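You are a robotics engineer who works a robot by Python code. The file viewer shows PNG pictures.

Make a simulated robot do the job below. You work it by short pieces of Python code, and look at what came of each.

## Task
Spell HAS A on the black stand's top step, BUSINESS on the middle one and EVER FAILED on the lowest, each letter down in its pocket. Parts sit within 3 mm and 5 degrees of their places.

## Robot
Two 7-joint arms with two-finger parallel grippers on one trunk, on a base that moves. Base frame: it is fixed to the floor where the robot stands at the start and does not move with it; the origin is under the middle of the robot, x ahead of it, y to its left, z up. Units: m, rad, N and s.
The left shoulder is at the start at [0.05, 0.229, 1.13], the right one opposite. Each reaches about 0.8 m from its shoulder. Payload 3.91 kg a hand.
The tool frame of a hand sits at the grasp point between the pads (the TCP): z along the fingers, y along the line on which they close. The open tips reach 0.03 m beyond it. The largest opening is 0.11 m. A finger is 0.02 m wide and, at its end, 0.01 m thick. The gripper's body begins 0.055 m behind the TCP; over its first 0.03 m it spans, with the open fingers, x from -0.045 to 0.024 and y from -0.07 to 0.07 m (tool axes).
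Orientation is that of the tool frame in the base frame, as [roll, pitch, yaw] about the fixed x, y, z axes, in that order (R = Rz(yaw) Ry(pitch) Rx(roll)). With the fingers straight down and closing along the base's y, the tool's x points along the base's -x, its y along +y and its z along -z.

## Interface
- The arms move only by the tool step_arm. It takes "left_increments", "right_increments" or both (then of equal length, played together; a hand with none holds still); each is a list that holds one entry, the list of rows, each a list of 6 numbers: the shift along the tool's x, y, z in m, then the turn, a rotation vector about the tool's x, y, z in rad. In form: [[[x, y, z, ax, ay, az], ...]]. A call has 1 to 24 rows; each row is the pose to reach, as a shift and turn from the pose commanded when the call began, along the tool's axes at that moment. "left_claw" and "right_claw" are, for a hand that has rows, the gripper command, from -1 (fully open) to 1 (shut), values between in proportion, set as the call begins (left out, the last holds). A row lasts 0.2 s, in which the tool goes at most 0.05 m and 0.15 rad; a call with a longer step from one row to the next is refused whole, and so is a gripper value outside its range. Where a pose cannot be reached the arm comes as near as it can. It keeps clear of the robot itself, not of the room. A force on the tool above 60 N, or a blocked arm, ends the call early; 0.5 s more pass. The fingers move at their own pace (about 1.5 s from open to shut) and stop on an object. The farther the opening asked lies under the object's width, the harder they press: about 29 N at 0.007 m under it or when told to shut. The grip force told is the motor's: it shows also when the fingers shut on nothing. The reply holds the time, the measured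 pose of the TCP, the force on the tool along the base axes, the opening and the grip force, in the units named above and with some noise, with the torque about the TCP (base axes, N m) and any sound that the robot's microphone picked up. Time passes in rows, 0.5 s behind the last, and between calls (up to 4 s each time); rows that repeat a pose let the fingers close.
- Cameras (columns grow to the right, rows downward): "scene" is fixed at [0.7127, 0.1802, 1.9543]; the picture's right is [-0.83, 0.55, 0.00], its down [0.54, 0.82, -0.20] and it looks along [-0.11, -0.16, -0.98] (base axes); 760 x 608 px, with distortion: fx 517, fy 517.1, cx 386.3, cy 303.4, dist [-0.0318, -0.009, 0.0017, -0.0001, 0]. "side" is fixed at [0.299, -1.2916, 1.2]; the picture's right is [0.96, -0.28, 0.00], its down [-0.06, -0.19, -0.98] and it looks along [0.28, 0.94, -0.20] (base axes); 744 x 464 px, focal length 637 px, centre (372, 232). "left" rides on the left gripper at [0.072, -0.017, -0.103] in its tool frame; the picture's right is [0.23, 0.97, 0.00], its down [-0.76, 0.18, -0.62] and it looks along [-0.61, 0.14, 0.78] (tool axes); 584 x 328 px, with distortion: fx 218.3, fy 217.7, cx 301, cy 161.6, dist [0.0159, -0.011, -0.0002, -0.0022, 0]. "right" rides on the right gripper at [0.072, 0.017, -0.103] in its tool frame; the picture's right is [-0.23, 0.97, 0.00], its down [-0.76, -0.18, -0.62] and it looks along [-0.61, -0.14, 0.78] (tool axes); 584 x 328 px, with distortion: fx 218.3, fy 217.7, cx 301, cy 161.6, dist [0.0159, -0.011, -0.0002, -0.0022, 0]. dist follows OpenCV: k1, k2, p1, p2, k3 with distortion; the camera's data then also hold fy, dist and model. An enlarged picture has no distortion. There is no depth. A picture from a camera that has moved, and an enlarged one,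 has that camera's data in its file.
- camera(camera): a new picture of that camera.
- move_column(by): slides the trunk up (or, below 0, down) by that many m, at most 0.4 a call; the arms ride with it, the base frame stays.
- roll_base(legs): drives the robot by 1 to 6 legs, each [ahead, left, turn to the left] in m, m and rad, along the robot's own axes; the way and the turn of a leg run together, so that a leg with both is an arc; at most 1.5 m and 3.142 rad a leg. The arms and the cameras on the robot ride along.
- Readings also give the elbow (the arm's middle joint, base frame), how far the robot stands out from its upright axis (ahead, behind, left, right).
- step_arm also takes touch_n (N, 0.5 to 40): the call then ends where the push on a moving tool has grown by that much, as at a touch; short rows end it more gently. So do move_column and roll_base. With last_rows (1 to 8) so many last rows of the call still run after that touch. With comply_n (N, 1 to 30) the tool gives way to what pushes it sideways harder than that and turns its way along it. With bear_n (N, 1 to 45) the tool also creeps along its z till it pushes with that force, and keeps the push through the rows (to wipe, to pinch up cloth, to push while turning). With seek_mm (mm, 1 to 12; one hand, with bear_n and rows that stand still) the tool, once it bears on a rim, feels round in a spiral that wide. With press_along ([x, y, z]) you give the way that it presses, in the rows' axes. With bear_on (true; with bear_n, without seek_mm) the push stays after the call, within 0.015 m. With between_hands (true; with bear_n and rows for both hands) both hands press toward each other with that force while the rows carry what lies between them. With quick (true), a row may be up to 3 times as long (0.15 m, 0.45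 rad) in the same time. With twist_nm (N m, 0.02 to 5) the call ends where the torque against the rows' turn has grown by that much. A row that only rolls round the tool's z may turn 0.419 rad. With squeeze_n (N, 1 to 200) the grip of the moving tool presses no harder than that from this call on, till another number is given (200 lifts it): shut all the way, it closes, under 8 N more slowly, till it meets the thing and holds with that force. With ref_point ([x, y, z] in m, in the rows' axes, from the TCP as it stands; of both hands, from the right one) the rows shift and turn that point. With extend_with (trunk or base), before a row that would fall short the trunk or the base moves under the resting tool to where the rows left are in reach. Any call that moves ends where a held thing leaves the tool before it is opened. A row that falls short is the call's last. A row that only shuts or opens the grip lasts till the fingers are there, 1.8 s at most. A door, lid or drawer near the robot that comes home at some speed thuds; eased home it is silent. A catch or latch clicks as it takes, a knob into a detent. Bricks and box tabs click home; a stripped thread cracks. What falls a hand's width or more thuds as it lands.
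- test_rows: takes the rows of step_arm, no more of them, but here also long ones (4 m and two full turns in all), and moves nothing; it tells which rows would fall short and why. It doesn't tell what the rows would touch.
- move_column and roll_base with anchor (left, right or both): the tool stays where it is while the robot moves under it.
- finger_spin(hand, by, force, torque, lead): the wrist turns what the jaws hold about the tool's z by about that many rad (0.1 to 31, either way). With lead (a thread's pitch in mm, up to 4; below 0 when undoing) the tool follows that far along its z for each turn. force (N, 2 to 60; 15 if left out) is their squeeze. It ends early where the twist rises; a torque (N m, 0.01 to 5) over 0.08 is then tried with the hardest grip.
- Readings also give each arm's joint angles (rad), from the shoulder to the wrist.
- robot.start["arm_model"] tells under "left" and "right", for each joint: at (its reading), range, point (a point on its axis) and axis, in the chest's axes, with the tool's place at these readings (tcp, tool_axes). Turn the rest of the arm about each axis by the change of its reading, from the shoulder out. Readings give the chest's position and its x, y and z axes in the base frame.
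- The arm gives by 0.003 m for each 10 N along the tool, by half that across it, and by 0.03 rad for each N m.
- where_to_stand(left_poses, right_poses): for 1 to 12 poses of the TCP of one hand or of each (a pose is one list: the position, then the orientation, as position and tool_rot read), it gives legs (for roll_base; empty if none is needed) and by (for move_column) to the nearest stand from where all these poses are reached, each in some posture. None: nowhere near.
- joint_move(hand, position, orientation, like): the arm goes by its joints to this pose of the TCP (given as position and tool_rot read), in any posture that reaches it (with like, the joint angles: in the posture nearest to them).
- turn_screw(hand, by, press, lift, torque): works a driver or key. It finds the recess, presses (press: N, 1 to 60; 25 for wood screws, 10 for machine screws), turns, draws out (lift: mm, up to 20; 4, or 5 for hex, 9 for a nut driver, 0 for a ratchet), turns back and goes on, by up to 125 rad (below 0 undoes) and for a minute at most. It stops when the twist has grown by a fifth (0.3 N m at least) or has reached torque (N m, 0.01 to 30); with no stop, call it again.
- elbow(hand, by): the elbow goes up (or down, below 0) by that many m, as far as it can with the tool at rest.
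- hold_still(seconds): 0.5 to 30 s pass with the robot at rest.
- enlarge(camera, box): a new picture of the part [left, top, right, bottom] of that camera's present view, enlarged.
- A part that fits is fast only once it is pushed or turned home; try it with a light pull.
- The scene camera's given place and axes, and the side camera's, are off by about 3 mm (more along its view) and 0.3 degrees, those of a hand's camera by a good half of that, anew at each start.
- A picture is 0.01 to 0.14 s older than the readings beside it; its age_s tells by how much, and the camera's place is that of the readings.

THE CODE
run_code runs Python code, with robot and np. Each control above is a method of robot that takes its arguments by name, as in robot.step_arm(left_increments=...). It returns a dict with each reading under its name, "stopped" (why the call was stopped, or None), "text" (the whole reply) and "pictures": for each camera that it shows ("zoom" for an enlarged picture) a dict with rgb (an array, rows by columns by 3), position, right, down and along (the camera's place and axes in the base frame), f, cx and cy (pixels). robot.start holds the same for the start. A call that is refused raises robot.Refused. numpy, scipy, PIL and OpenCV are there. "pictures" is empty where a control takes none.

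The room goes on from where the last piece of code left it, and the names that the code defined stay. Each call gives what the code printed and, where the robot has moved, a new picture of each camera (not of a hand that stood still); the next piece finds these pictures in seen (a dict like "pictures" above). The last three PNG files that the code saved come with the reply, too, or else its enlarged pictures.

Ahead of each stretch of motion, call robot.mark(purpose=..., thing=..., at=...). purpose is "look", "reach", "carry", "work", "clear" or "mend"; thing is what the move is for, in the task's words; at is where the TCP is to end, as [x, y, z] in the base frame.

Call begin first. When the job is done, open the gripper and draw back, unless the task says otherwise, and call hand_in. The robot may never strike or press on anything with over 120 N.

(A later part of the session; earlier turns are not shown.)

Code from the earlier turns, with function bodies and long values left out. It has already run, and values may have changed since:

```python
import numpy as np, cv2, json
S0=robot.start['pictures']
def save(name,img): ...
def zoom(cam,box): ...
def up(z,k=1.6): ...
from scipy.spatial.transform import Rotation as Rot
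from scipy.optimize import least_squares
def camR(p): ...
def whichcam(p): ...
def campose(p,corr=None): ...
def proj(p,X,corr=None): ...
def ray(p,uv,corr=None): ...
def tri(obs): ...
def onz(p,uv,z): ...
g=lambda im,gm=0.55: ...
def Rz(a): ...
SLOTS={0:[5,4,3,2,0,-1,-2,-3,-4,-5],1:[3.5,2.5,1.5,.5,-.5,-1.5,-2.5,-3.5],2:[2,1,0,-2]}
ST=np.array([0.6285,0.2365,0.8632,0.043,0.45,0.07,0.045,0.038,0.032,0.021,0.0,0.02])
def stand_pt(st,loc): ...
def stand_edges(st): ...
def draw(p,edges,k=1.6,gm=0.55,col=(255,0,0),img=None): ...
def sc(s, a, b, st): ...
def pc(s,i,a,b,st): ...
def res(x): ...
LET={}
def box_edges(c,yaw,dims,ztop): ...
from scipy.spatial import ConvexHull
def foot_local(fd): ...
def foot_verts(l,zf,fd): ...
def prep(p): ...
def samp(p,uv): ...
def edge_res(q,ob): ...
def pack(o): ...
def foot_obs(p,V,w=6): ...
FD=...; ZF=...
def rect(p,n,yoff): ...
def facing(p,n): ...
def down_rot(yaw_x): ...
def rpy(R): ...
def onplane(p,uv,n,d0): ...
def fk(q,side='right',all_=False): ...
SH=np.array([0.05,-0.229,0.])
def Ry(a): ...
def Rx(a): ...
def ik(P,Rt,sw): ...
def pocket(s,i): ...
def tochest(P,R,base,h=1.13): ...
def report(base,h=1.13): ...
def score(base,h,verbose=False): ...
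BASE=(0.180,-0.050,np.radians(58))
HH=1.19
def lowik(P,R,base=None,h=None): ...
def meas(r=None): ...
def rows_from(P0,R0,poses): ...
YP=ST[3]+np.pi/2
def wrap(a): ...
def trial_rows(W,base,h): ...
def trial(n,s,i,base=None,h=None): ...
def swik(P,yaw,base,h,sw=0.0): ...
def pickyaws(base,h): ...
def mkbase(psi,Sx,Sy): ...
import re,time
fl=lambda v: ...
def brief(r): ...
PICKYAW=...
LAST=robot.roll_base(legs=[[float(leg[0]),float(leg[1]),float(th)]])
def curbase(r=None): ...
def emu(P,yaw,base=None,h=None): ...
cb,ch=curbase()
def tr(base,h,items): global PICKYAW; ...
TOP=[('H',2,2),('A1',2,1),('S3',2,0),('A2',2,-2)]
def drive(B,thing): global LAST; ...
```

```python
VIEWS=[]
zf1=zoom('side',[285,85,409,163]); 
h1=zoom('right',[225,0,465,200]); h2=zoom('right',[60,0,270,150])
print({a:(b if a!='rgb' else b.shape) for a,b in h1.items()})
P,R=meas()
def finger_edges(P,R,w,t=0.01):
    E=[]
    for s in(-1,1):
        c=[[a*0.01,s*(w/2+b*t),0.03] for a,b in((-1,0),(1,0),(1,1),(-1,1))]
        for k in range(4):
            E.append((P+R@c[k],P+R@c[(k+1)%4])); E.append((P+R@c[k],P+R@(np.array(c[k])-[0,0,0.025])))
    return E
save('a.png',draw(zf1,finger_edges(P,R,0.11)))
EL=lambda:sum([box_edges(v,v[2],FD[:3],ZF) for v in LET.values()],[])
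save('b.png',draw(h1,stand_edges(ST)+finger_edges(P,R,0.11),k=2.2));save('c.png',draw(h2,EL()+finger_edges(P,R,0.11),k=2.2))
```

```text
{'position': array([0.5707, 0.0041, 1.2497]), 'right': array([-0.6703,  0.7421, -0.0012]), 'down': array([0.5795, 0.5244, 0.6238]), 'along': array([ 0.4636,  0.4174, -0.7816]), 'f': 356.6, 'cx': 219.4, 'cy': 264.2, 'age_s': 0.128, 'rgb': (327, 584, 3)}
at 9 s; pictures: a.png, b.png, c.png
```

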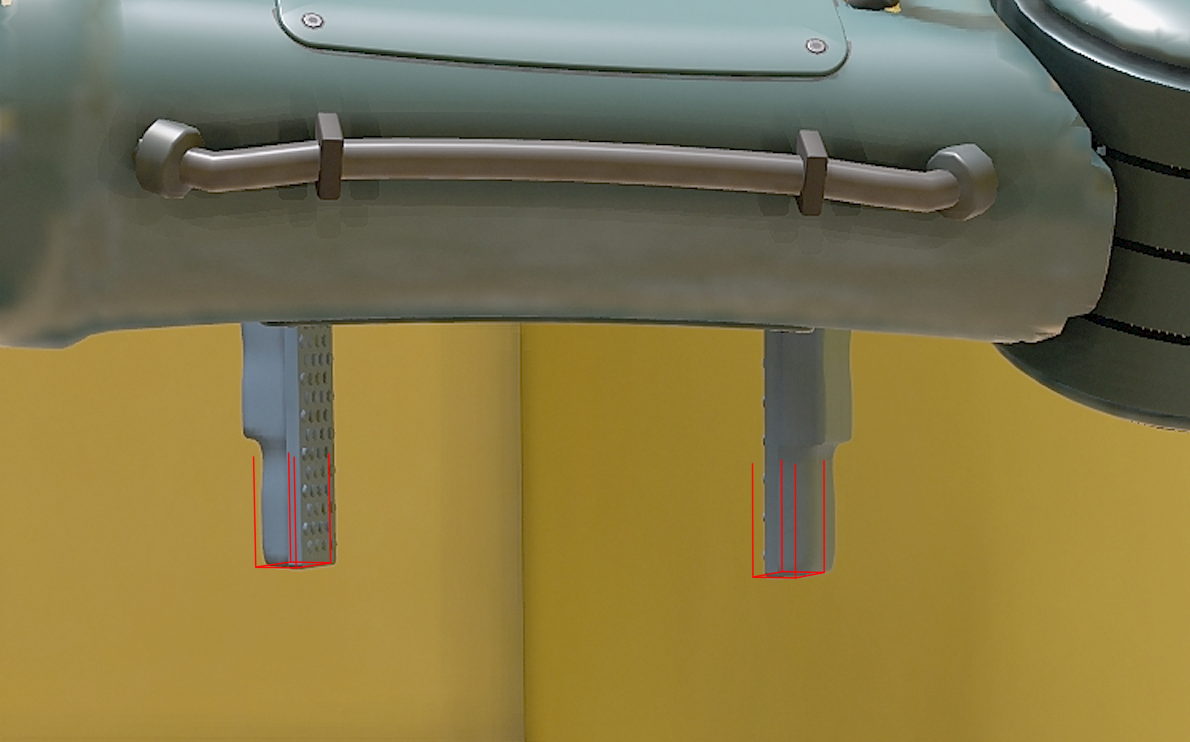

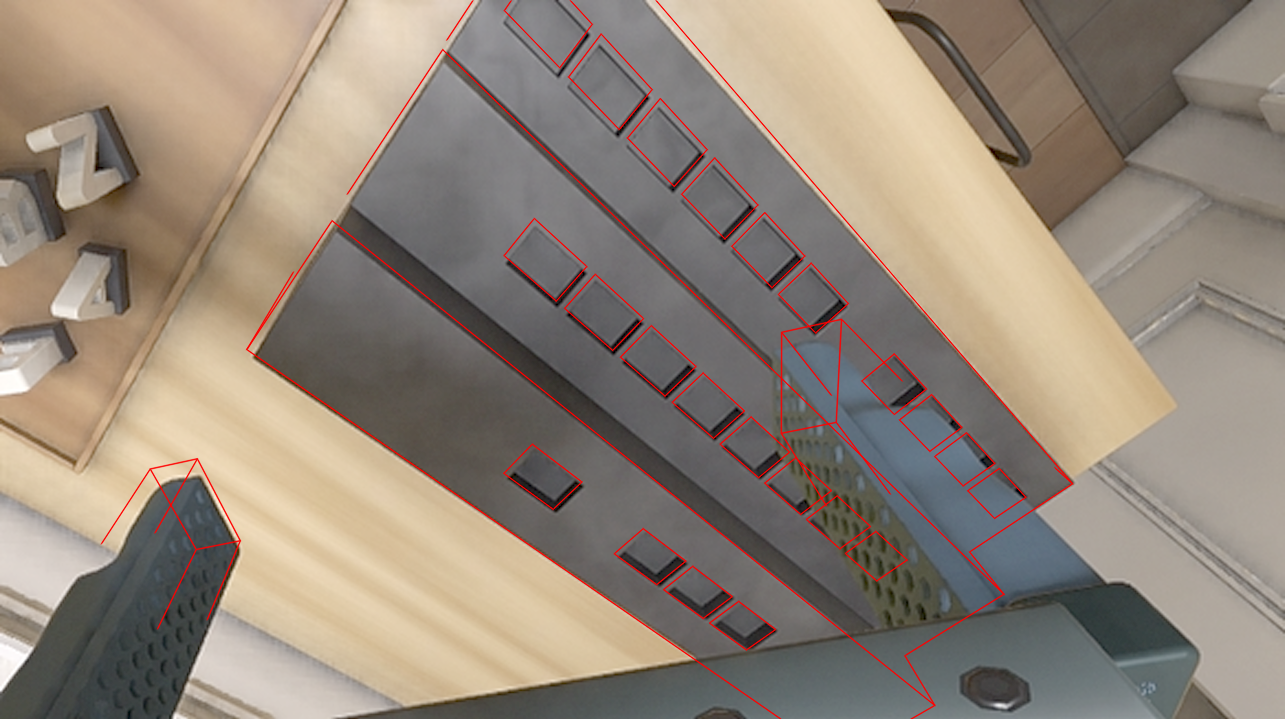

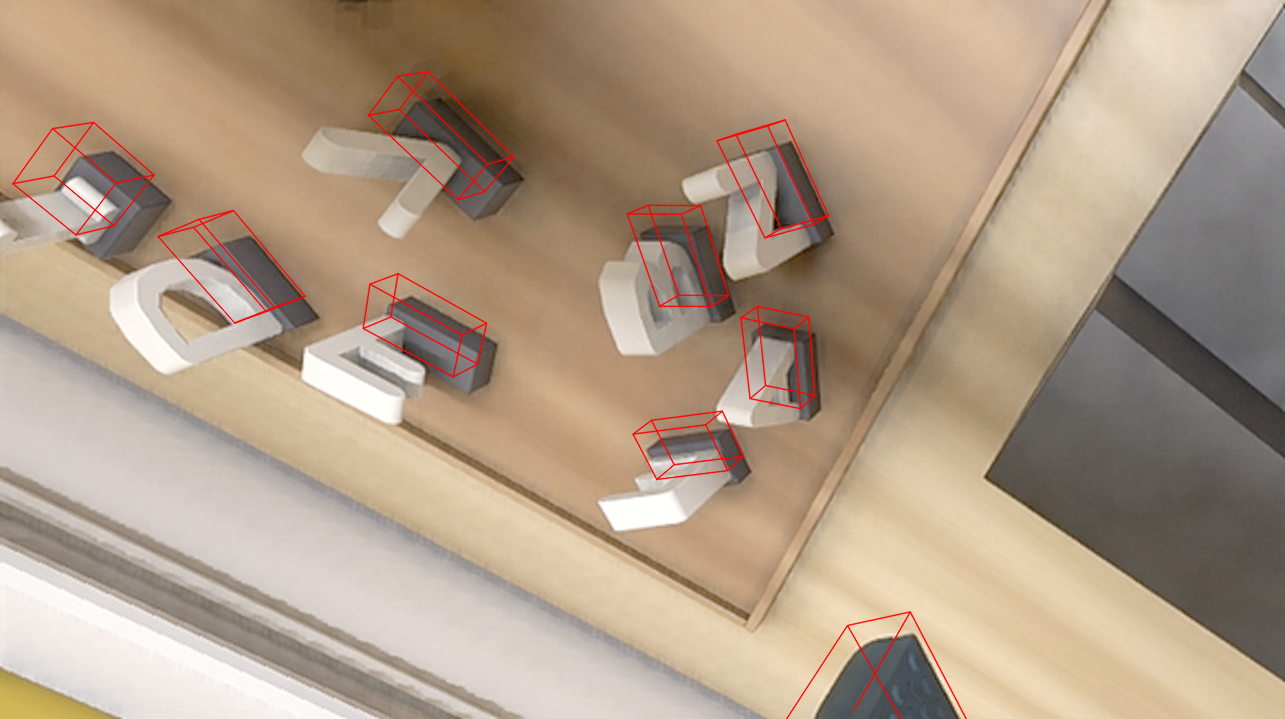

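```python
GL={'A':[[(-12,3),(0,43),(12,3)],[(-8,14),(8,14)]],'H':[[(-12,3),(-12,43)],[(12,3),(12,43)],[(-12,23),(12,23)]],
'E':[[(12,43),(-12,43),(-12,3),(12,3)],[(-12,23),(7,23)]],'F':[[(10,43),(-12,43),(-12,3)],[(-12,23),(6,23)]],'L':[[(-12,43),(-12,3),(12,3)]],
'I':[[(-7,43),(7,43)],[(0,43),(0,3)],[(-7,3),(7,3)]],'T':[[(-12,43),(12,43)],[(0,43),(0,3)]],'V':[[(-12,43),(0,3),(12,43)]],'N':[[(-12,3),(-12,43),(12,3),(12,43)]],
'U':[[(-12,43),(-12,13),(-9,6),(-3,3),(3,3),(9,6),(12,13),(12,43)]],'S':[[(11,37),(7,41),(0,43),(-7,41),(-11.5,34),(-9,27),(0,23),(9,19),(11.5,12),(7,5),(0,3),(-7,5),(-11,9)]],
'B':[[(-11,3),(-11,43),(3,43),(9,39),(10,33),(8,27),(2,24),(-11,24)],[(2,24),(10,20),(12,13),(10,6),(3,3),(-11,3)]],
'R':[[(-12,3),(-12,43),(3,43),(10,39),(11,32),(9,25),(2,22),(-12,22)],[(0,22),(12,3)]],'P':[[(-12,3),(-12,43),(3,43),(10,39),(12,32),(10,25),(3,21),(-12,21)]],
'D':[[(-12,3),(-12,43),(0,43),(8,39),(12,30),(12,16),(8,7),(0,3),(-12,3)]]}
def letter_boxes(n,Pl,Rl,infl=0.0):
    # Pl: centre of the foot's top, Rl: letter axes
    B=[(Pl+Rl@[0,0,-0.008],Rl,np.array([.016,.010,.008])+infl)]
    for pl in GL[n[0]]:
        for a,b in zip(pl[:-1],pl[1:]):
            a=np.array(a)/1e3;b=np.array(b)/1e3;d=b-a;Ln=np.linalg.norm(d);d/=Ln;m=(a+b)/2
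            Rb=np.array([[d[0],0,-d[1]],[0,1,0],[d[1],0,d[0]]])
            B.append((Pl+Rl@[m[0],0,m[1]],Rl@Rb,np.array([Ln/2+.003,.006,.0035])+infl))
    return B
def stand_boxes(st,infl=0.0):
    R=Rz(st[3]); return [(stand_pt(st,[(s-1)*st[5],0,(s-1)*st[6]-(0.02+s*st[6])/2]),R,np.array([st[5]/2,st[4]/2,(0.02+s*st[6])/2])+infl) for s in range(3)]
def hand_boxes(P,R,w,infl=0.0):
    B=[]
    def add(c,h): B.append((P+R@np.array(c,float),R,np.array(h,float)+infl))
    for s in(-1,1):
        add([0,s*(w/2+.005),0.016],[.01,.005,.014]); add([0,s*(w/2+.008),-0.022],[.01,.008,.024]); add([0,s*(w/2+.009),-0.05],[.012,.010,.006])
    add([0,0,-0.085],[.0245,.07,.030]); add([-0.033,0,-0.08],[.012,.022,.02]); add([0.080,0.019,-0.113],[.012,.016,.012])
    return B
def occluded(c,X,boxes,eps=0.002):
    D=X-c; Ln=np.linalg.norm(D,axis=1); D=D/Ln[:,None]; occ=np.zeros(len(X),bool)
    for bc,Rb,h in boxes:
        o=Rb.T@(c-bc); d=D@Rb; d=np.where(np.abs(d)<1e-9,1e-9,d)
        t1=(-h-o)/d; t2=(h-o)/d; tn=np.minimum(t1,t2).max(1); tf=np.maximum(t1,t2).min(1)
        occ|=(tn<tf)&(tn>0.005)&(tn<Ln-eps)
    return occ
STATE={n:(np.array([l[0],l[1],ZF]),Rz(l[2])) for n,l in LET.items()}   # scene frame
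FD=np.array([0.032,0.020,0.016,0.002])
def edge_samples(c,exclude=(),extra_boxes=(),only=None,filled=(),stand=True):
    """points X, tangents, outward 3D directions, kind"""
    X=[];T=[];O=[];K=[];G=[]
    def addedge(a,b,out,kind,grp,step=0.003,mar=0.002):
        Ln=np.linalg.norm(b-a)
        for s in np.arange(mar,Ln-mar+1e-6,step): X.append(a+(b-a)*s/Ln);T.append((b-a)/Ln);O.append(out);K.append(kind);G.append(grp)
    Rs=Rz(ST[3])
    if stand:
      for nm,a,b in stand_edges(ST):
        if nm[0]=='p':
            s,i,k=nm[1:].split('_')
            if (int(s),float(i)) in filled: continue
            addedge(a,b,Rs@[[0,-1,0],[1,0,0],[0,1,0],[-1,0,0]][int(k)],1,'stand',mar=0.003)
        elif nm[:4]=='near' and c[1]>a[1]: addedge(a,b,Rs@[0,-1,0],2,'stand',0.004,0.006)
        elif nm[:3]=='far' and c[1]<a[1]: addedge(a,b,Rs@[0,1,0],2,'stand',0.004,0.006)
        elif nm=='back': addedge(a,b,Rs@[1,0,0],2,'stand',0.006,0.006)
        elif nm=='front0' and c[0]>a[0]: addedge(a,b,Rs@[-1,0,0],2,'stand',0.006,0.006)
    boxes=list(extra_boxes)+stand_boxes(ST,-0.0003); own={}
    for n,(Pl,Rl) in STATE.items():
        if n in exclude: continue
        lb=letter_boxes(n,Pl,Rl); boxes+=[(a,b,h+0.0008) for a,b,h in lb[1:]]+[(lb[0][0],lb[0][1],lb[0][2]-0.002)]
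        if Pl[1]>0 or (only is not None and n not in only): continue
        for a,b,out in foot_sil(c,Pl,Rl): addedge(a,b,out,3,n,0.002)
    X,T,O,K,G=map(np.array,(X,T,O,K,G))
    v=~occluded(c,X,boxes)
    return X[v],T[v],O[v],K[v],G[v]
FL=foot_local(FD)
def foot_sil(c,Pl,Rl):
    V=FL@Rl.T+Pl; a=V.mean(0)-c; a/=np.linalg.norm(a); u=np.cross(a,[1,0.3,0.1]); u/=np.linalg.norm(u); v=np.cross(a,u)
    D=V-c; q=np.c_[D@u,D@v]/(D@a)[:,None]; hv=ConvexHull(q).vertices; out=[]
    for i,j in zip(hv,np.roll(hv,-1)):
        if np.linalg.norm(V[i]-V[j])<0.008: continue
        n=np.cross(V[i]-c,V[j]-c); n/=np.linalg.norm(n)
        if n@(V[i]-V.mean(0))<0: n=-n
        out.append((V[i],V[j],n))
    return out
def find_edges(p,corr,X,T,O,K,w):
    R,c=campose(p,corr); ok=((X-c)@R[2])>0.03
    q=proj(p,X,corr); t=proj(p,X+T*1e-4,corr)-q; t/=np.linalg.norm(t,axis=1)[:,None]; n=np.c_[t[:,1],-t[:,0]]
    n*=np.sign(((proj(p,X+O*1e-4,corr)-q)*n).sum(1))[:,None]
    Hh,Ww=p['rgb'].shape[:2]; m=w+4
    ok&=(q[:,0]>m)&(q[:,0]<Ww-m)&(q[:,1]>m)&(q[:,1]<Hh-m)
    idx=np.where(ok)[0]
    if not len(idx): return idx,np.zeros((0,2)),np.zeros((0,2))
    ts=np.arange(-w-3,w+3.01,0.25)
    C=sum(samp(p,q[idx,None]+ts[None,:,None]*n[idx,None]+e*t[idx,None]) for e in(-1,0,1))/3
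    sig=np.sqrt(C[...,0]); gr=np.gradient(sig,axis=1)*4
    I=[];M=[]
    for a,i in enumerate(idx):
        k=12+np.argmax(gr[a,12:-12])
        if k<=12 or k>=len(ts)-13: continue
        ci,co=C[a,k-10],C[a,k+10]
        if K[i]==1:
            if gr[a,k]<0.25 or co[0]>1.3*co[2]+5: continue
        else:
            if gr[a,k]<0.4 or co[0]<1.25*co[2] or ci[0]-ci[2]>25: continue
        ww=np.clip(gr[a,k-6:k+7]-0.4*gr[a,k],0,None); tt=(ww*ts[k-6:k+7]).sum()/ww.sum()
        I.append(i);M.append(q[i]+tt*n[i])
    I=np.array(I,int); return I,np.array(M).reshape(-1,2),n[I]
HC_T=np.array([0.072,0.017,-0.103])
_r=robot.start; _P,_R=meas(_r); _c=S0['right']
HC_R=camR(_c)@_R; HC_T=_R.T@(_c['position']-_P); print(HC_T,HC_R)
def tool_from_cam(R,c): Rt=R.T@HC_R; return c-Rt@HC_T,Rt
def fit_cam(pics,corr0,width,ws=(8,4,2.5,2),prior=np.array([.01,.01,.01,.02,.02,.02]),held=None,verbose=True,**kw):
    corr=np.array(corr0,float)
    for w in ws:
        R,c=campose(pics[0],corr); Pt,Rt=tool_from_cam(R,c); eb=hand_boxes(Pt,Rt,width,0.002)
        if held: eb+=letter_boxes(held[0],Pt+Rt@held[1],Rt@held[2],0.002)
        X,T,O,K,G=edge_samples(c,extra_boxes=eb,exclude=(held[0],) if held else (),**kw)
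        ob=[(p,*find_edges(p,corr,X,T,O,K,w*max(1,p['f']/600))) for p in pics]
        def rs(x): return np.concatenate([((proj(p,X[I],x)-M)*N).sum(1)/(0.7*max(1,p['f']/600)) for p,I,M,N in ob if len(I)]+[(x-corr0)/prior])
        o=least_squares(rs,corr,x_scale=0.001,loss='cauchy',f_scale=max(1,w/3)); corr=o.x
    cov=np.linalg.inv(o.jac.T@o.jac)
    if verbose: print('fit n',[len(b[1]) for b in ob],'rms',np.sqrt(np.median(o.fun**2)).round(2),'corr',corr,'sd',np.sqrt(np.diag(cov))*1e3)
    return corr,cov,[(p,X[I],M,N,G[I]) for p,I,M,N in ob]
def drawc(p,edges,corr,k=2.2,**kw):
    R,c=campose(p,corr); q=dict(p); q.update(position=c,right=R[0],down=R[1],along=R[2]); return draw(q,edges,k=k,**kw)
# coarse start from a few clicked corners
cl=[(h1,(256,356),sc(2,1,-1,ST)),(h1,(1071,486),sc(0,-1,1,ST)),(h1,(447,56),sc(1,-1,-1,ST)),(h1,(336,226),sc(2,-1,-1,ST))]
def topc(n,p,uv):
    V=foot_verts(LET[n],ZF,FD)[::3]; return V[np.argmin(np.linalg.norm(proj(p,V)*2.2-uv,axis=1))]
cl+=[(h2,(474,218),topc('V',h2,(459,199))),(h2,(104,257),topc('I2',h2,(77,235))),(h2,(394,136),topc('V',h2,(369,115)))]
o=least_squares(lambda x:np.r_[np.ravel([(proj(p,X,x)[0]-np.array(uv)/2.2) for p,uv,X in cl]),x/0.01],np.zeros(6),x_scale=.001); print(o.x,o.fun)
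corr,cov,ob=fit_cam([h1,h2],o.x,0.11,ws=(4,3,2,2))
save('b.png',drawc(h1,stand_edges(ST),corr));save('c.png',drawc(h2,EL(),corr))
```

```text
[ 0.0715  0.0181 -0.1026] [[-0.2259  0.9742 -0.0004]
 [-0.7624 -0.1771 -0.6224]
 [-0.6064 -0.1402  0.7827]]
[-0.0011  0.005  -0.0036 -0.0141  0.0036 -0.0065] [-0.8223 -0.636   0.814  -1.0418 -0.6303  1.7183  0.9147  0.5188  1.5253 -0.1076 -0.0268 -0.7837 -1.5048  0.0309 -0.1132  0.5012 -0.3603 -1.4091  0.3564
 -0.6535]
fit n [621, 326] rms 0.24 corr [ 0.0004  0.0021 -0.0031 -0.0096  0.0063 -0.0084] sd [0.222  0.6434 0.3399 1.6222 0.3943 0.2499]
at 9 s; pictures: b.png, c.png
```

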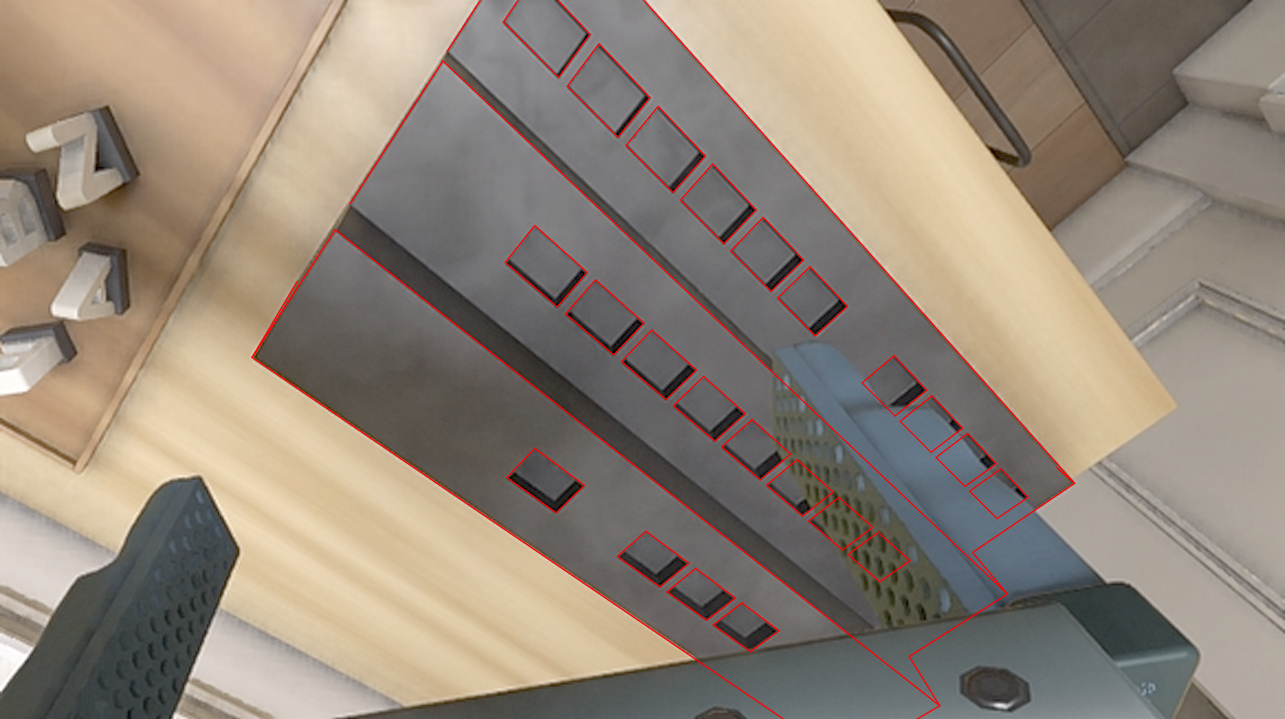

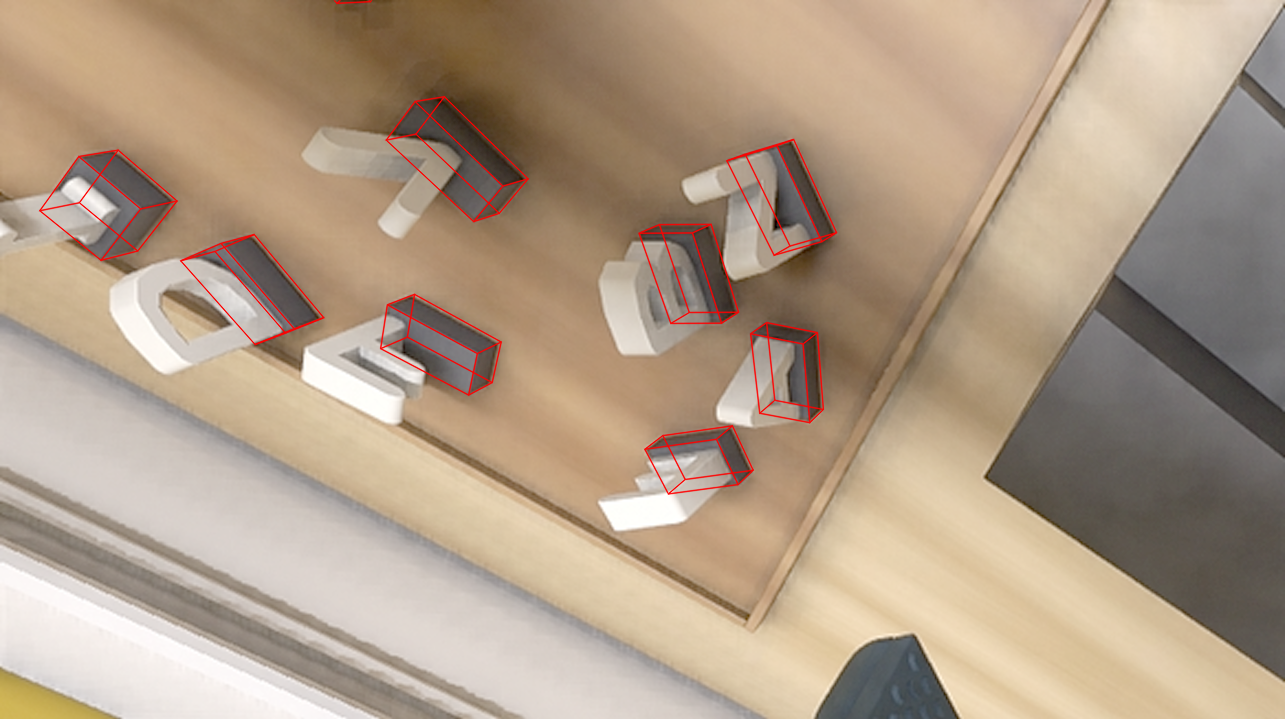

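```python
VIEWS.append(dict(pics=[h1,h2],corr=corr,cov=cov,read=LAST,tag='start'))
def skew(v): return np.array([[0,-v[2],v[1]],[v[2],0,-v[0]],[-v[1],v[0],0]])
def expm(v): return Rot.from_rotvec(v).as_matrix()
def logm(R): return Rot.from_matrix(R).as_rotvec()
class Cmd: pass
CM=Cmd()
def cm_reset(r,sp=0.0007,sr=0.0015):
    CM.P,CM.R=meas(r); CM.C=np.diag([sp**2]*3+[sr**2]*3)
def cm_step(row):
    d=CM.R@np.array(row[:3]); F=np.eye(6); F[:3,3:]=-skew(d)
    CM.P=CM.P+d; CM.R=CM.R@expm(row[3:]); CM.C=F@CM.C@F.T+np.diag([1e-9]*3+[1e-9]*3)
def cm_update(r,sp=0.0009,sr=0.004):
    P,R=meas(r); y=np.r_[P-CM.P,logm(R@CM.R.T)]; K=CM.C@np.linalg.inv(CM.C+np.diag([sp**2]*3+[sr**2]*3)); d=K@y
    CM.P=CM.P+d[:3]; CM.R=expm(d[3:])@CM.R; CM.C=(np.eye(6)-K)@CM.C; return y
cm_reset(LAST); CM.R=down_rot(curbase()[0][2]+np.pi-0.0012); CM.yaw=curbase()[0][2]+np.pi-0.0012; CM.C[3:,3:]=np.eye(3)*0.001**2
def cm_yaw(): 
    CM.yaw=CM.yaw+wrap(np.arctan2(CM.R[1,0],CM.R[0,0])-CM.yaw); return CM.yaw
def mkrows(poses):
    rows=[]; prev=np.zeros(3)
    for P,R in poses:
        v=logm(CM.R.T@R); a=np.linalg.norm(v)
        if a>1e-9:
            alt=v*(1-2*np.pi/a)
            if np.linalg.norm(alt-prev)<np.linalg.norm(v-prev): v=alt
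        prev=v; rows.append([float(x) for x in np.r_[CM.R.T@(P-CM.P),v]])
    return rows
LOG=[]
def run(poses,w=None,**kw):
    global LAST
    rows=mkrows(poses); a=dict(right_increments=[rows],**kw)
    if w is not None: a['right_claw']=float(np.clip(1-2*w/0.11,-1,1))
    r=robot.step_arm(**a); LAST=r; brief(r)
    if r['stopped'] or 'commanded pose is now' in r['text'] or 'short' in r['text']:
        print('!! STOP/SHORT'); y=None
        if 'commanded pose is now' in r['text']: cm_reset(r)
        else: cm_step(rows[-1])
    else:
        cm_step(rows[-1]); y=cm_update(r); print('   track err mm',np.round(y[:3]*1e3,1),'mrad',np.round(y[3:]*1e3,1))
    for P,R in poses: CM.yaw=CM.yaw+wrap(np.arctan2(R[1,0],R[0,0])-CM.yaw)
    LOG.append((r,rows,y,CM.P.copy(),CM.R.copy())); return r
def test(poses): return robot.test_rows(right_increments=[mkrows(poses)])['text']
# ---- clearance
def box_pts(c,h,step):
    ax=[np.linspace(-h[i],h[i],max(2,int(np.ceil(2*h[i]/step))+1)) for i in range(3)]
    G=np.stack(np.meshgrid(*ax,indexing='ij'),-1).reshape(-1,3)
    return G[(np.abs(np.abs(G)-h)<1e-9).any(1)&(G[:,2]>h[2]-0.032)]+c
def hand_pts(w,held=False,hx=0.0,hz=0.048):
    pts=[box_pts(c,h,0.008 if i<6 else 0.012) for i,(c,_,h) in enumerate(hand_boxes(np.zeros(3),np.eye(3),w))]
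    if held: pts+=[box_pts(np.array([hx,0,hz+.008]),np.array([.016,.01,.008]),0.006),box_pts(np.array([hx,0,hz-.01]),np.array([.0155,.006,.01]),0.008)]
    return np.vstack(pts)
def obstacles(exclude=()):
    B=[]
    for n,(Pl,Rl) in STATE.items():
        if n in exclude: continue
        B+=[(n,Pl+Rl@[0,0,-.008],Rl,np.array([.016,.01,.008])),(n,Pl+Rl@[0,0,.02325],Rl,np.array([.0155,.006,.02325]))]
    return B+[(f'step{k}',*b) for k,b in enumerate(stand_boxes(ST))]
def clearance(traj,pts,obs):
    out={}; C=np.array([o[1] for o in obs]); rad=np.array([np.linalg.norm(o[3][:2]) for o in obs]); top=np.array([o[1][2]+o[3][2] for o in obs])
    for P,yaw in traj:
        W=pts@down_rot(yaw).T+P; zmin=W[:,2].min()
        for k in np.where((np.linalg.norm(C[:,:2]-P[:2],axis=1)<rad+0.12)&(top>zmin-0.025))[0]:
            n,c,R,h=obs[k]; q=np.abs((W[W[:,2]<top[k]+0.03]-c)@R)-h
            d=(np.linalg.norm(np.maximum(q,0),axis=1)+np.minimum(q.max(1),0)).min(); out[n]=min(out.get(n,9),d)
    return out
def lagsim(wp,tau):
    X=np.array([np.r_[P,y] for P,y in wp]); X=np.vstack([X,[X[-1]]*3]); t=np.arange(0,(len(X)-1)*0.2,0.05)
    A=np.stack([np.interp(t,np.arange(len(X))*0.2,X[:,i]) for i in range(4)],1)
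    if tau>0:
        for k in range(1,len(A)): A[k]=A[k-1]+(A[k]-A[k-1])*(1-np.exp(-0.05/tau))
    return [(a[:3],a[3]) for a in A]
def dense(P0,y0,P1,y1,za,zb,va,vb,bulge=None):
    """rise from P0 (straight for va), cross, come down to P1 (straight for vb)"""
    A=np.array([P0[0],P0[1],za]); B=np.array([P1[0],P1[1],zb]); D=np.linalg.norm(B-A); u=(B-A)/D
    ra=min(0.07,D/2.2) if za>P0[2]+va+1e-4 else 0; rb=min(0.07,D/2.2) if zb>P1[2]+vb+1e-4 else 0
    seg=lambda a,b,n=30:a+np.linspace(0,1,n)[:,None]*(b-a)
    def bez(a,b,c,n=40): t=np.linspace(0,1,n)[:,None]; return (1-t)**2*a+2*t*(1-t)*b+t*t*c
    a0=P0+[0,0,min(va,za-P0[2])]; b0=P1+[0,0,min(vb,zb-P1[2])]
    X=np.vstack([seg(P0,a0),bez(a0,A,A+u*ra),seg(A+u*ra,B-u*rb,120),bez(B-u*rb,B,b0),seg(b0,P1)])
    hf=np.linalg.norm(X[:,:2]-P0[:2],axis=1)/np.linalg.norm((P1-P0)[:2])
    if bulge is not None: X[:,:2]+=(4*hf*(1-hf))[:,None]*bulge
    s=np.r_[0,np.cumsum(np.linalg.norm(np.diff(X,axis=0),axis=1))]
    sa=s[29+12]; sb=s[-30-14] if rb else s[-30]
    if not ra: sa=s[29]
    f=np.clip((s-sa)/(sb-sa),0,1); f=0.75*f+0.25*(3*f*f-2*f**3)
    return X,y0+(y1-y0)*f
def timeit(X,Y,ein=(0.45,0.85),eout=(0.8,0.5,0.2)):
    u=np.r_[0,np.cumsum(np.maximum(np.linalg.norm(np.diff(X,axis=0),axis=1)/0.048,np.abs(np.diff(Y))/0.146)+1e-9)]
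    n=max(0,int(np.ceil(u[-1]-sum(ein)-sum(eout)))); st=np.r_[ein,[1]*n,eout]; uu=np.cumsum(st)/st.sum()*u[-1]
    return [(np.array([np.interp(v,u,X[:,i]) for i in range(3)]),float(np.interp(v,u,Y))) for v in uu]
OFF=np.zeros(3)   # robot frame minus scene frame
def shoulder(): cb,ch=curbase(); return Rz(cb[2])@SH+[cb[0],cb[1],ch]
def plan(P0,y0,P1,y1,pts,exclude=(),own=(),va=0.03,vb=0.03,need=0.013,zas=None,zbs=None,dmin=0.275,verbose=True):
    obs=obstacles(exclude); S=shoulder(); bulge=np.zeros(2)
    hf=np.linspace(0,1,41)[:,None]; dn=np.array([(P1-P0)[1],-(P1-P0)[0]]); dn/=np.linalg.norm(dn); dn*=np.sign(dn[0])
    dend=min(np.linalg.norm((P0-S)[:2]),np.linalg.norm((P1-S)[:2]))
    for b in np.arange(0,0.15,0.01):
        bulge=dn*b
        if np.linalg.norm(P0[:2]+hf*(P1-P0)[:2]+4*hf*(1-hf)*bulge-S[:2],axis=1).min()>=min(dmin,dend-0.002): break
    base={}
    for P,y in ((P0,y0),(P1,y1)):
        for k,v in clearance([(P-OFF+[0,0,dz],y) for dz in (0,0.01,0.02,0.03)],pts,obs).items(): base[k]=min(v,base.get(k,9))
    zas=zas if zas is not None else P0[2]+np.arange(va+0.035,0.26,0.015); zbs=zbs if zbs is not None else P1[2]+np.arange(vb+0.035,0.26,0.015)
    Dh=np.linalg.norm((P1-P0)[:2])
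    cand=sorted([(za+zb+np.hypot(Dh,za-zb),za,zb) for za in zas for zb in zbs]); best=None
    for _,za,zb in cand:
        wp=timeit(*dense(P0,y0,P1,y1,za,zb,va,vb,bulge)); worst=9; allc={}
        for tau in (0.2,0):
            c=clearance([(P-OFF,y) for P,y in lagsim([(P0,y0)]+wp,tau)],pts,obs)
            for k,v in c.items():
                allc[k]=min(v,allc.get(k,9)); worst=min(worst,v-min(need,base.get(k,9)-(0.003 if k in own else 0.002)))
            if worst<0: break
        if best is None or worst>best[0]: best=(worst,wp,za,zb,allc)
        if worst>=0: break
    worst,wp,za,zb,allc=best
    if verbose: print('plan rows',len(wp),'za',round(za,3),'zb',round(zb,3),'bulge',np.round(bulge,2),'slack',round(worst,4),{k:round(v*1e3,1) for k,v in allc.items() if v<0.018})
    return wp,worst
def poses_of(wp): return [(P,down_rot(y)) for P,y in wp]
PLAN=list(zip(['H','A3','S3','A2'],[(2,i) for i in SLOTS[2]]))+list(zip(['B','U','S4','I2','N','E3','S2','S1'],[(1,i) for i in SLOTS[1]]))+list(zip(['E2','V','E4','R','F','A1','I1','L','E1','D'],[(0,i) for i in SLOTS[0]]))
PY=pickyaws(*curbase()); print({n:(round(np.degrees(v[0]-YP)),round(v[1],2)) for n,v in PY.items()})
ZG=ZF+0.048
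for n in PY:
    c=clearance([(np.array([*LET[n][:2],ZG+dz]),PY[n][0]) for dz in (0,0.015,0.03)],hand_pts(0.03),obstacles((n,))); print(n,{k:round(v*1e3,1) for k,v in c.items() if v<0.02},end=' ')
t0=time.time()
wp,ok=plan(CM.P,cm_yaw(),np.array([*LET['H'][:2],ZG+0.04]),PY['H'][0],hand_pts(0.03),va=0,vb=0.01,zas=[CM.P[2]]); print(time.time()-t0,test(poses_of(wp)))
```

```text
{'A1': (18, np.float64(-1.87)), 'S1': (-26, np.float64(-1.12)), 'A2': (15, np.float64(-1.89)), 'E1': (100, np.float64(-2.86)), 'L': (133, np.float64(-3.08)), 'S2': (52, np.float64(-2.19)), 'U': (42, np.float64(-2.21)), 'S3': (-211, np.float64(2.01)), 'S4': (-25, np.float64(-0.66)), 'H': (69, np.float64(-1.97)), 'E2': (68, np.float64(-1.74)), 'R': (-41, np.float64(0.39)), 'I1': (52, np.float64(-0.89)), 'E3': (-205, np.float64(2.71)), 'I2': (-108, np.float64(0.54)), 'D': (-34, np.float64(-0.64)), 'F': (-176, np.float64(2.07)), 'V': (-16, np.float64(-0.54)), 'B': (-51, np.float64(0.29)), 'N': (-37, np.float64(0.23)), 'A3': (-62, np.float64(0.54)), 'E4': (47, np.float64(-1.57))}
A1 {} S1 {} A2 {} E1 {'P': np.float64(12.6)} L {'H': np.float64(11.8)} S2 {} U {'T': np.float64(14.9)} S3 {} S4 {} H {'E2': np.float64(12.9)} E2 {'H': np.float64(13.0), 'R': np.float64(11.7)} R {} I1 {} E3 {} I2 {'D': np.float64(2.1)} D {} F {} V {} B {'N': np.float64(10.6), 'A3': np.float64(11.3)} N {'B': np.float64(8.8)} A3 {'B': np.float64(6.2)} E4 {} plan rows 12 za 1.146 zb 0.954 bulge [0.03 0.  ] slack 0.002 {'H': np.float64(14.6)}
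0.018200397491455078 every row is in reach
at 9 s; pictures: scene, side
```

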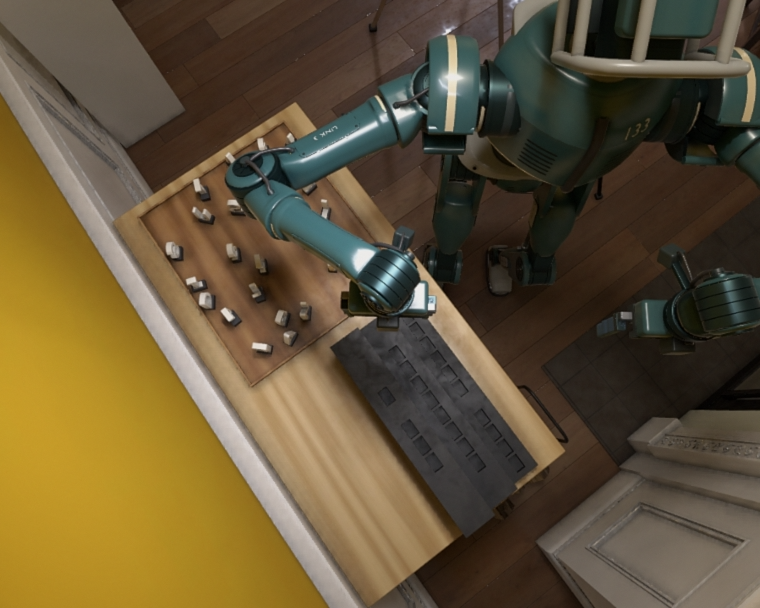

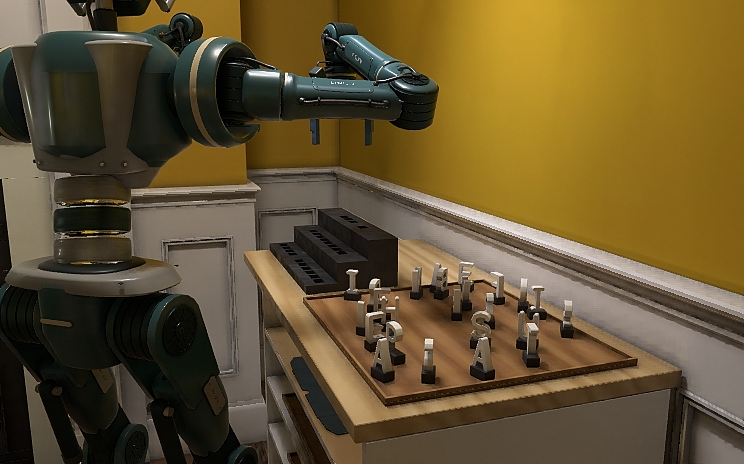

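```python
robot.mark(purpose='reach',thing='letter H',at=fl([*LET['H'][:2],ZG]))
r=run(poses_of(wp),w=0.030)
def handzoom(box): return zoom('right',box)
hA=handzoom([220,60,390,156]); hB=handzoom([60,0,330,152]); hC=handzoom([290,0,560,152]); hD=handzoom([200,100,420,224])
P,R=meas()
save('a.png',draw(hA,EL()+finger_edges(P,R,r['right_width']),k=2.2)); save('b.png',draw(hD,EL()+finger_edges(P,R,r['right_width']),k=2.2))
zs=zoom('side',[335,235,459,340]); save('c.png',draw(zs,finger_edges(P,R,r['right_width'])))
```

```text
t 12.3 stop None P [0.6362, -0.2625, 0.9073] rot [-3.14, 0.0, 2.821] F [0.9, -0.7, 0.1] M [0.04, 0.01, -0.03] w 0.0306 gf 0.1 q [1.107, 2.232, -1.857, 2.272, -1.796, 0.894, -1.778] el [0.5048, -0.452, 1.2866] chest [0.1659, -0.0865, 1.2176]
   >> ["right joints allow a turn about the tool's z of: [5.061, -1.222]", 'stops so far: 1']
   track err mm [ 1.2  1.2 -1.9] mrad [-1.5  0.5  0.9]
at 12 s; pictures: scene, right, side, a.png, b.png, c.png
```

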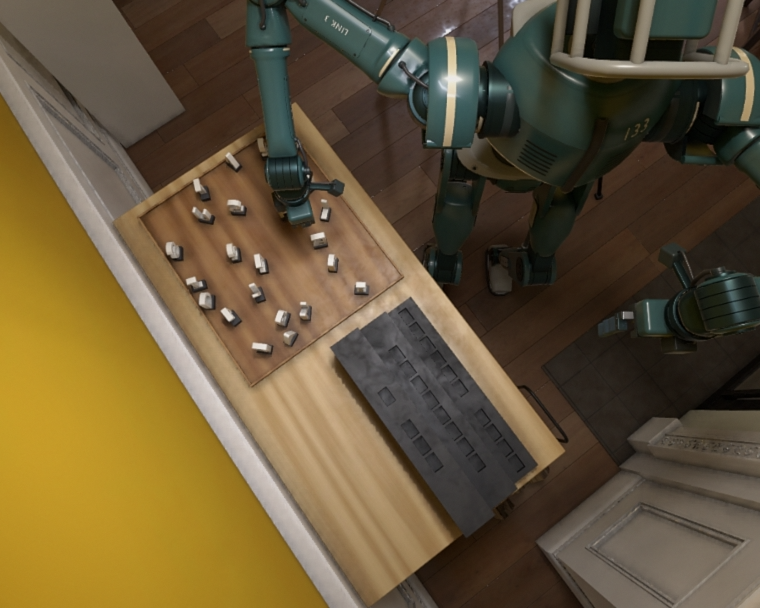

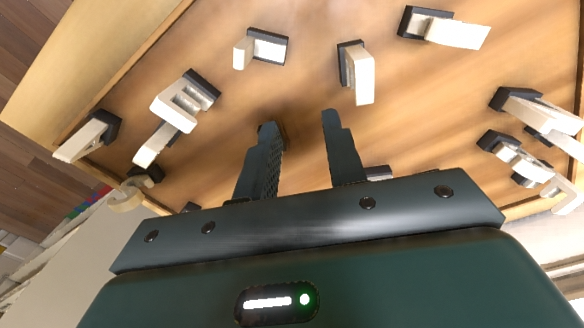

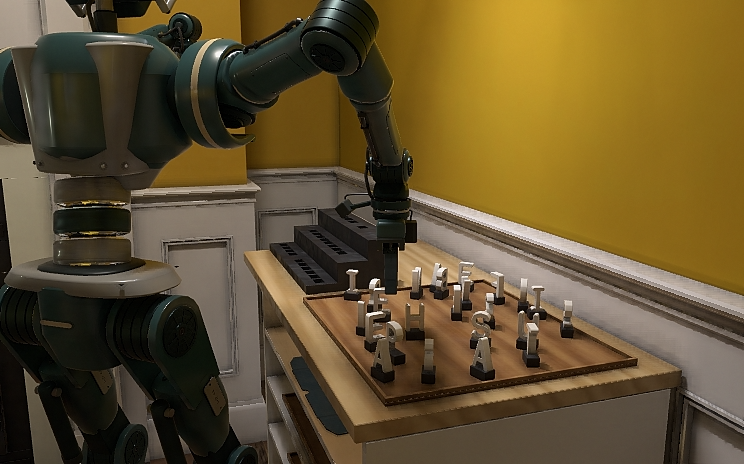

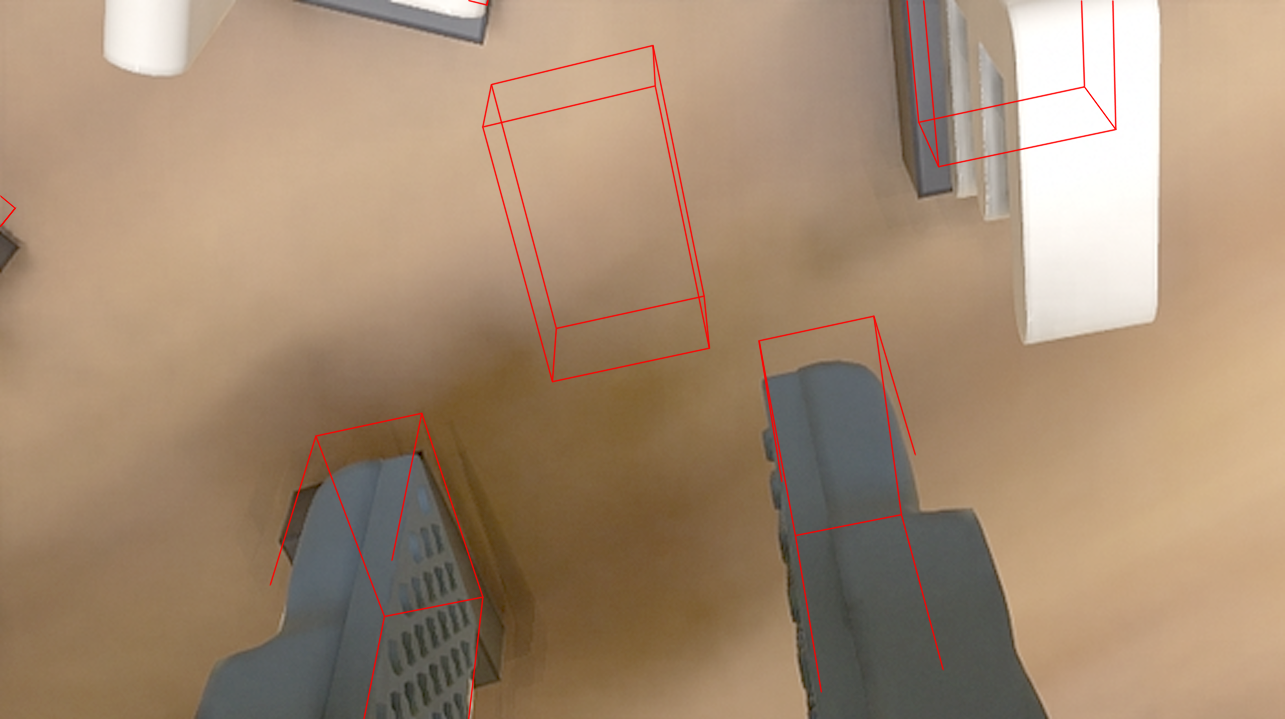

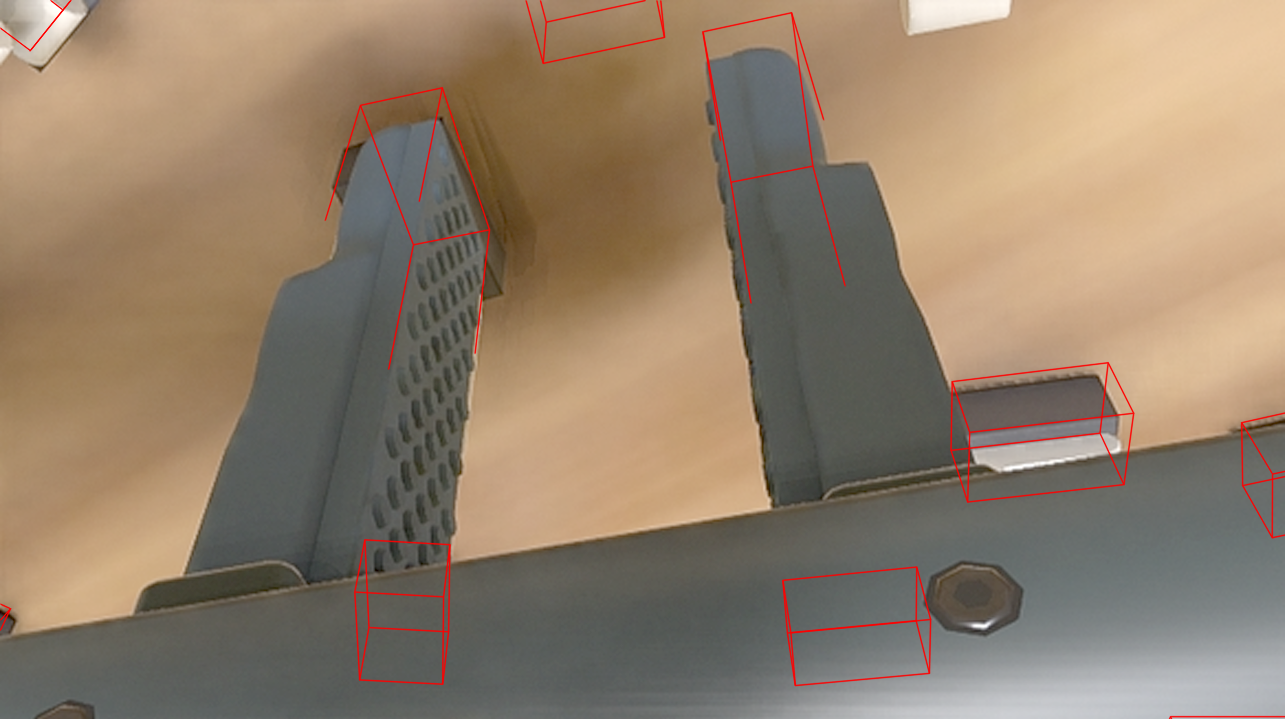

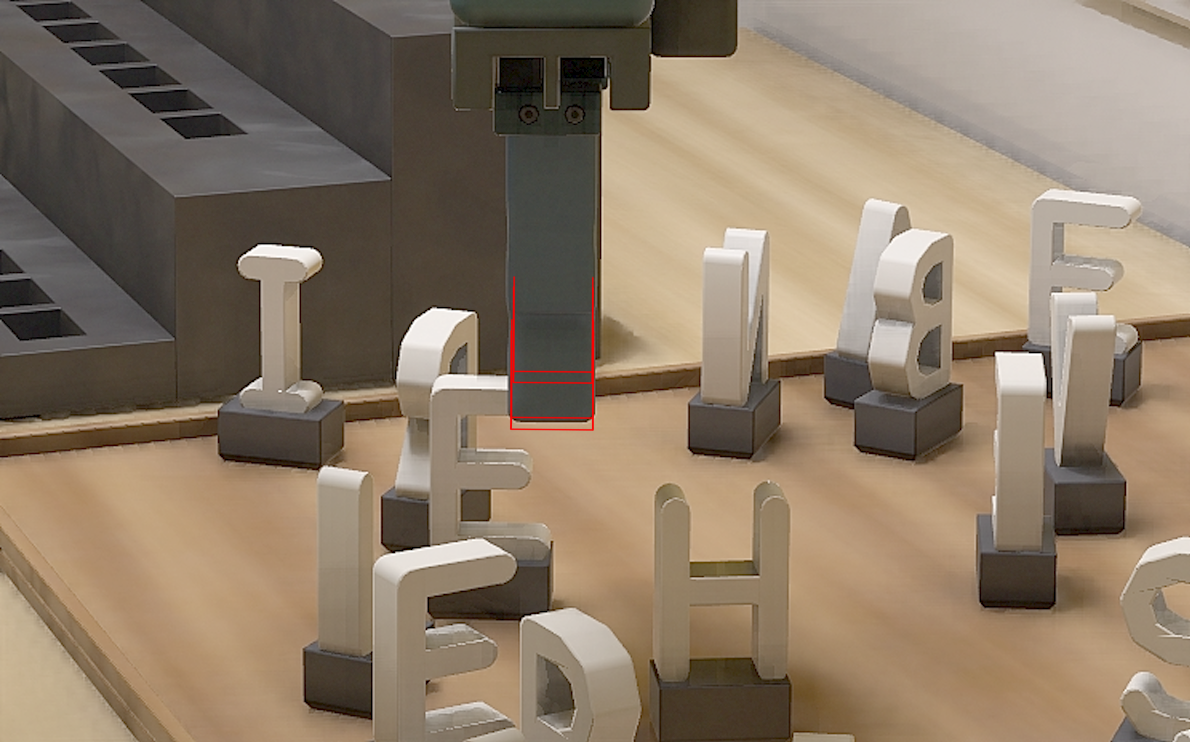

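```python
zH2=zoom('side',[360,280,484,358])
c=[onz(zs,np.array(uv)/1.6,ZF) for uv in ((651,683),(791,683))]; print(c)
d=c[1]-c[0]; yw=np.arctan2(d[1],d[0]); cen=(c[0]+c[1])/2+Rz(yw)@[0,0.01,0]
LET['H']=np.array([cen[0],cen[1],yw+np.pi]); STATE['H']=(np.array([cen[0],cen[1],ZF]),Rz(yw+np.pi)); print(LET['H'],np.degrees(LET['H'][2]))
def fit_letter(n,pics,ws=(8,4,3),prior=(0.004,0.004,0.15)):
    l=LET[n].copy(); l0=l.copy()
    for w in ws:
        OB=[(p,pack(o)) for p in pics for o in [foot_obs(p,foot_verts(l,ZF,FD),w)] if len(o)>2]
        if not OB: return None
        o=least_squares(lambda x:np.concatenate([edge_res(proj(p,foot_verts(x,ZF,FD)),ob)/1.0 for p,ob in OB]+[(x-l0)/prior]),l,x_scale=[.001,.001,.05],loss='soft_l1'); l=o.x
    return l,[len(ob[0]) for p,ob in OB],np.sqrt(np.median(o.fun**2))
sH=zoom('scene',[235,150,362,252])
l,k,e=fit_letter('H',[zs,zH2]); print(l,np.degrees(l[2]),k,e)
LET['H']=l; STATE['H']=(np.array([l[0],l[1],ZF]),Rz(l[2]))
corr,cov,ob=fit_cam([hA,hB,hC,hD],corr,0.0306,ws=(10,5,3,2),only=[n for n in LET if n!='H'],stand=False)
save('a.png',draw(zH2,EL())); save('b.png',drawc(hB,EL(),corr)); save('c.png',drawc(hC,EL(),corr))
```

```text
[array([ 0.6437, -0.3169,  0.8212]), array([ 0.6761, -0.3265,  0.8212])]
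[ 0.6628 -0.3121  2.8519] 163.399979169943
[ 0.6626 -0.3145  2.8915] 165.66891944722124 [49] 0.2644653254254304
fit n [19, 141, 163, 1] rms 0.35 corr [ 0.0006 -0.0024 -0.0061  0.0031  0.0002 -0.0042] sd [0.1407 0.3735 0.1247 1.783  0.4828 0.3218]
at 12 s; pictures: a.png, b.png, c.png
```

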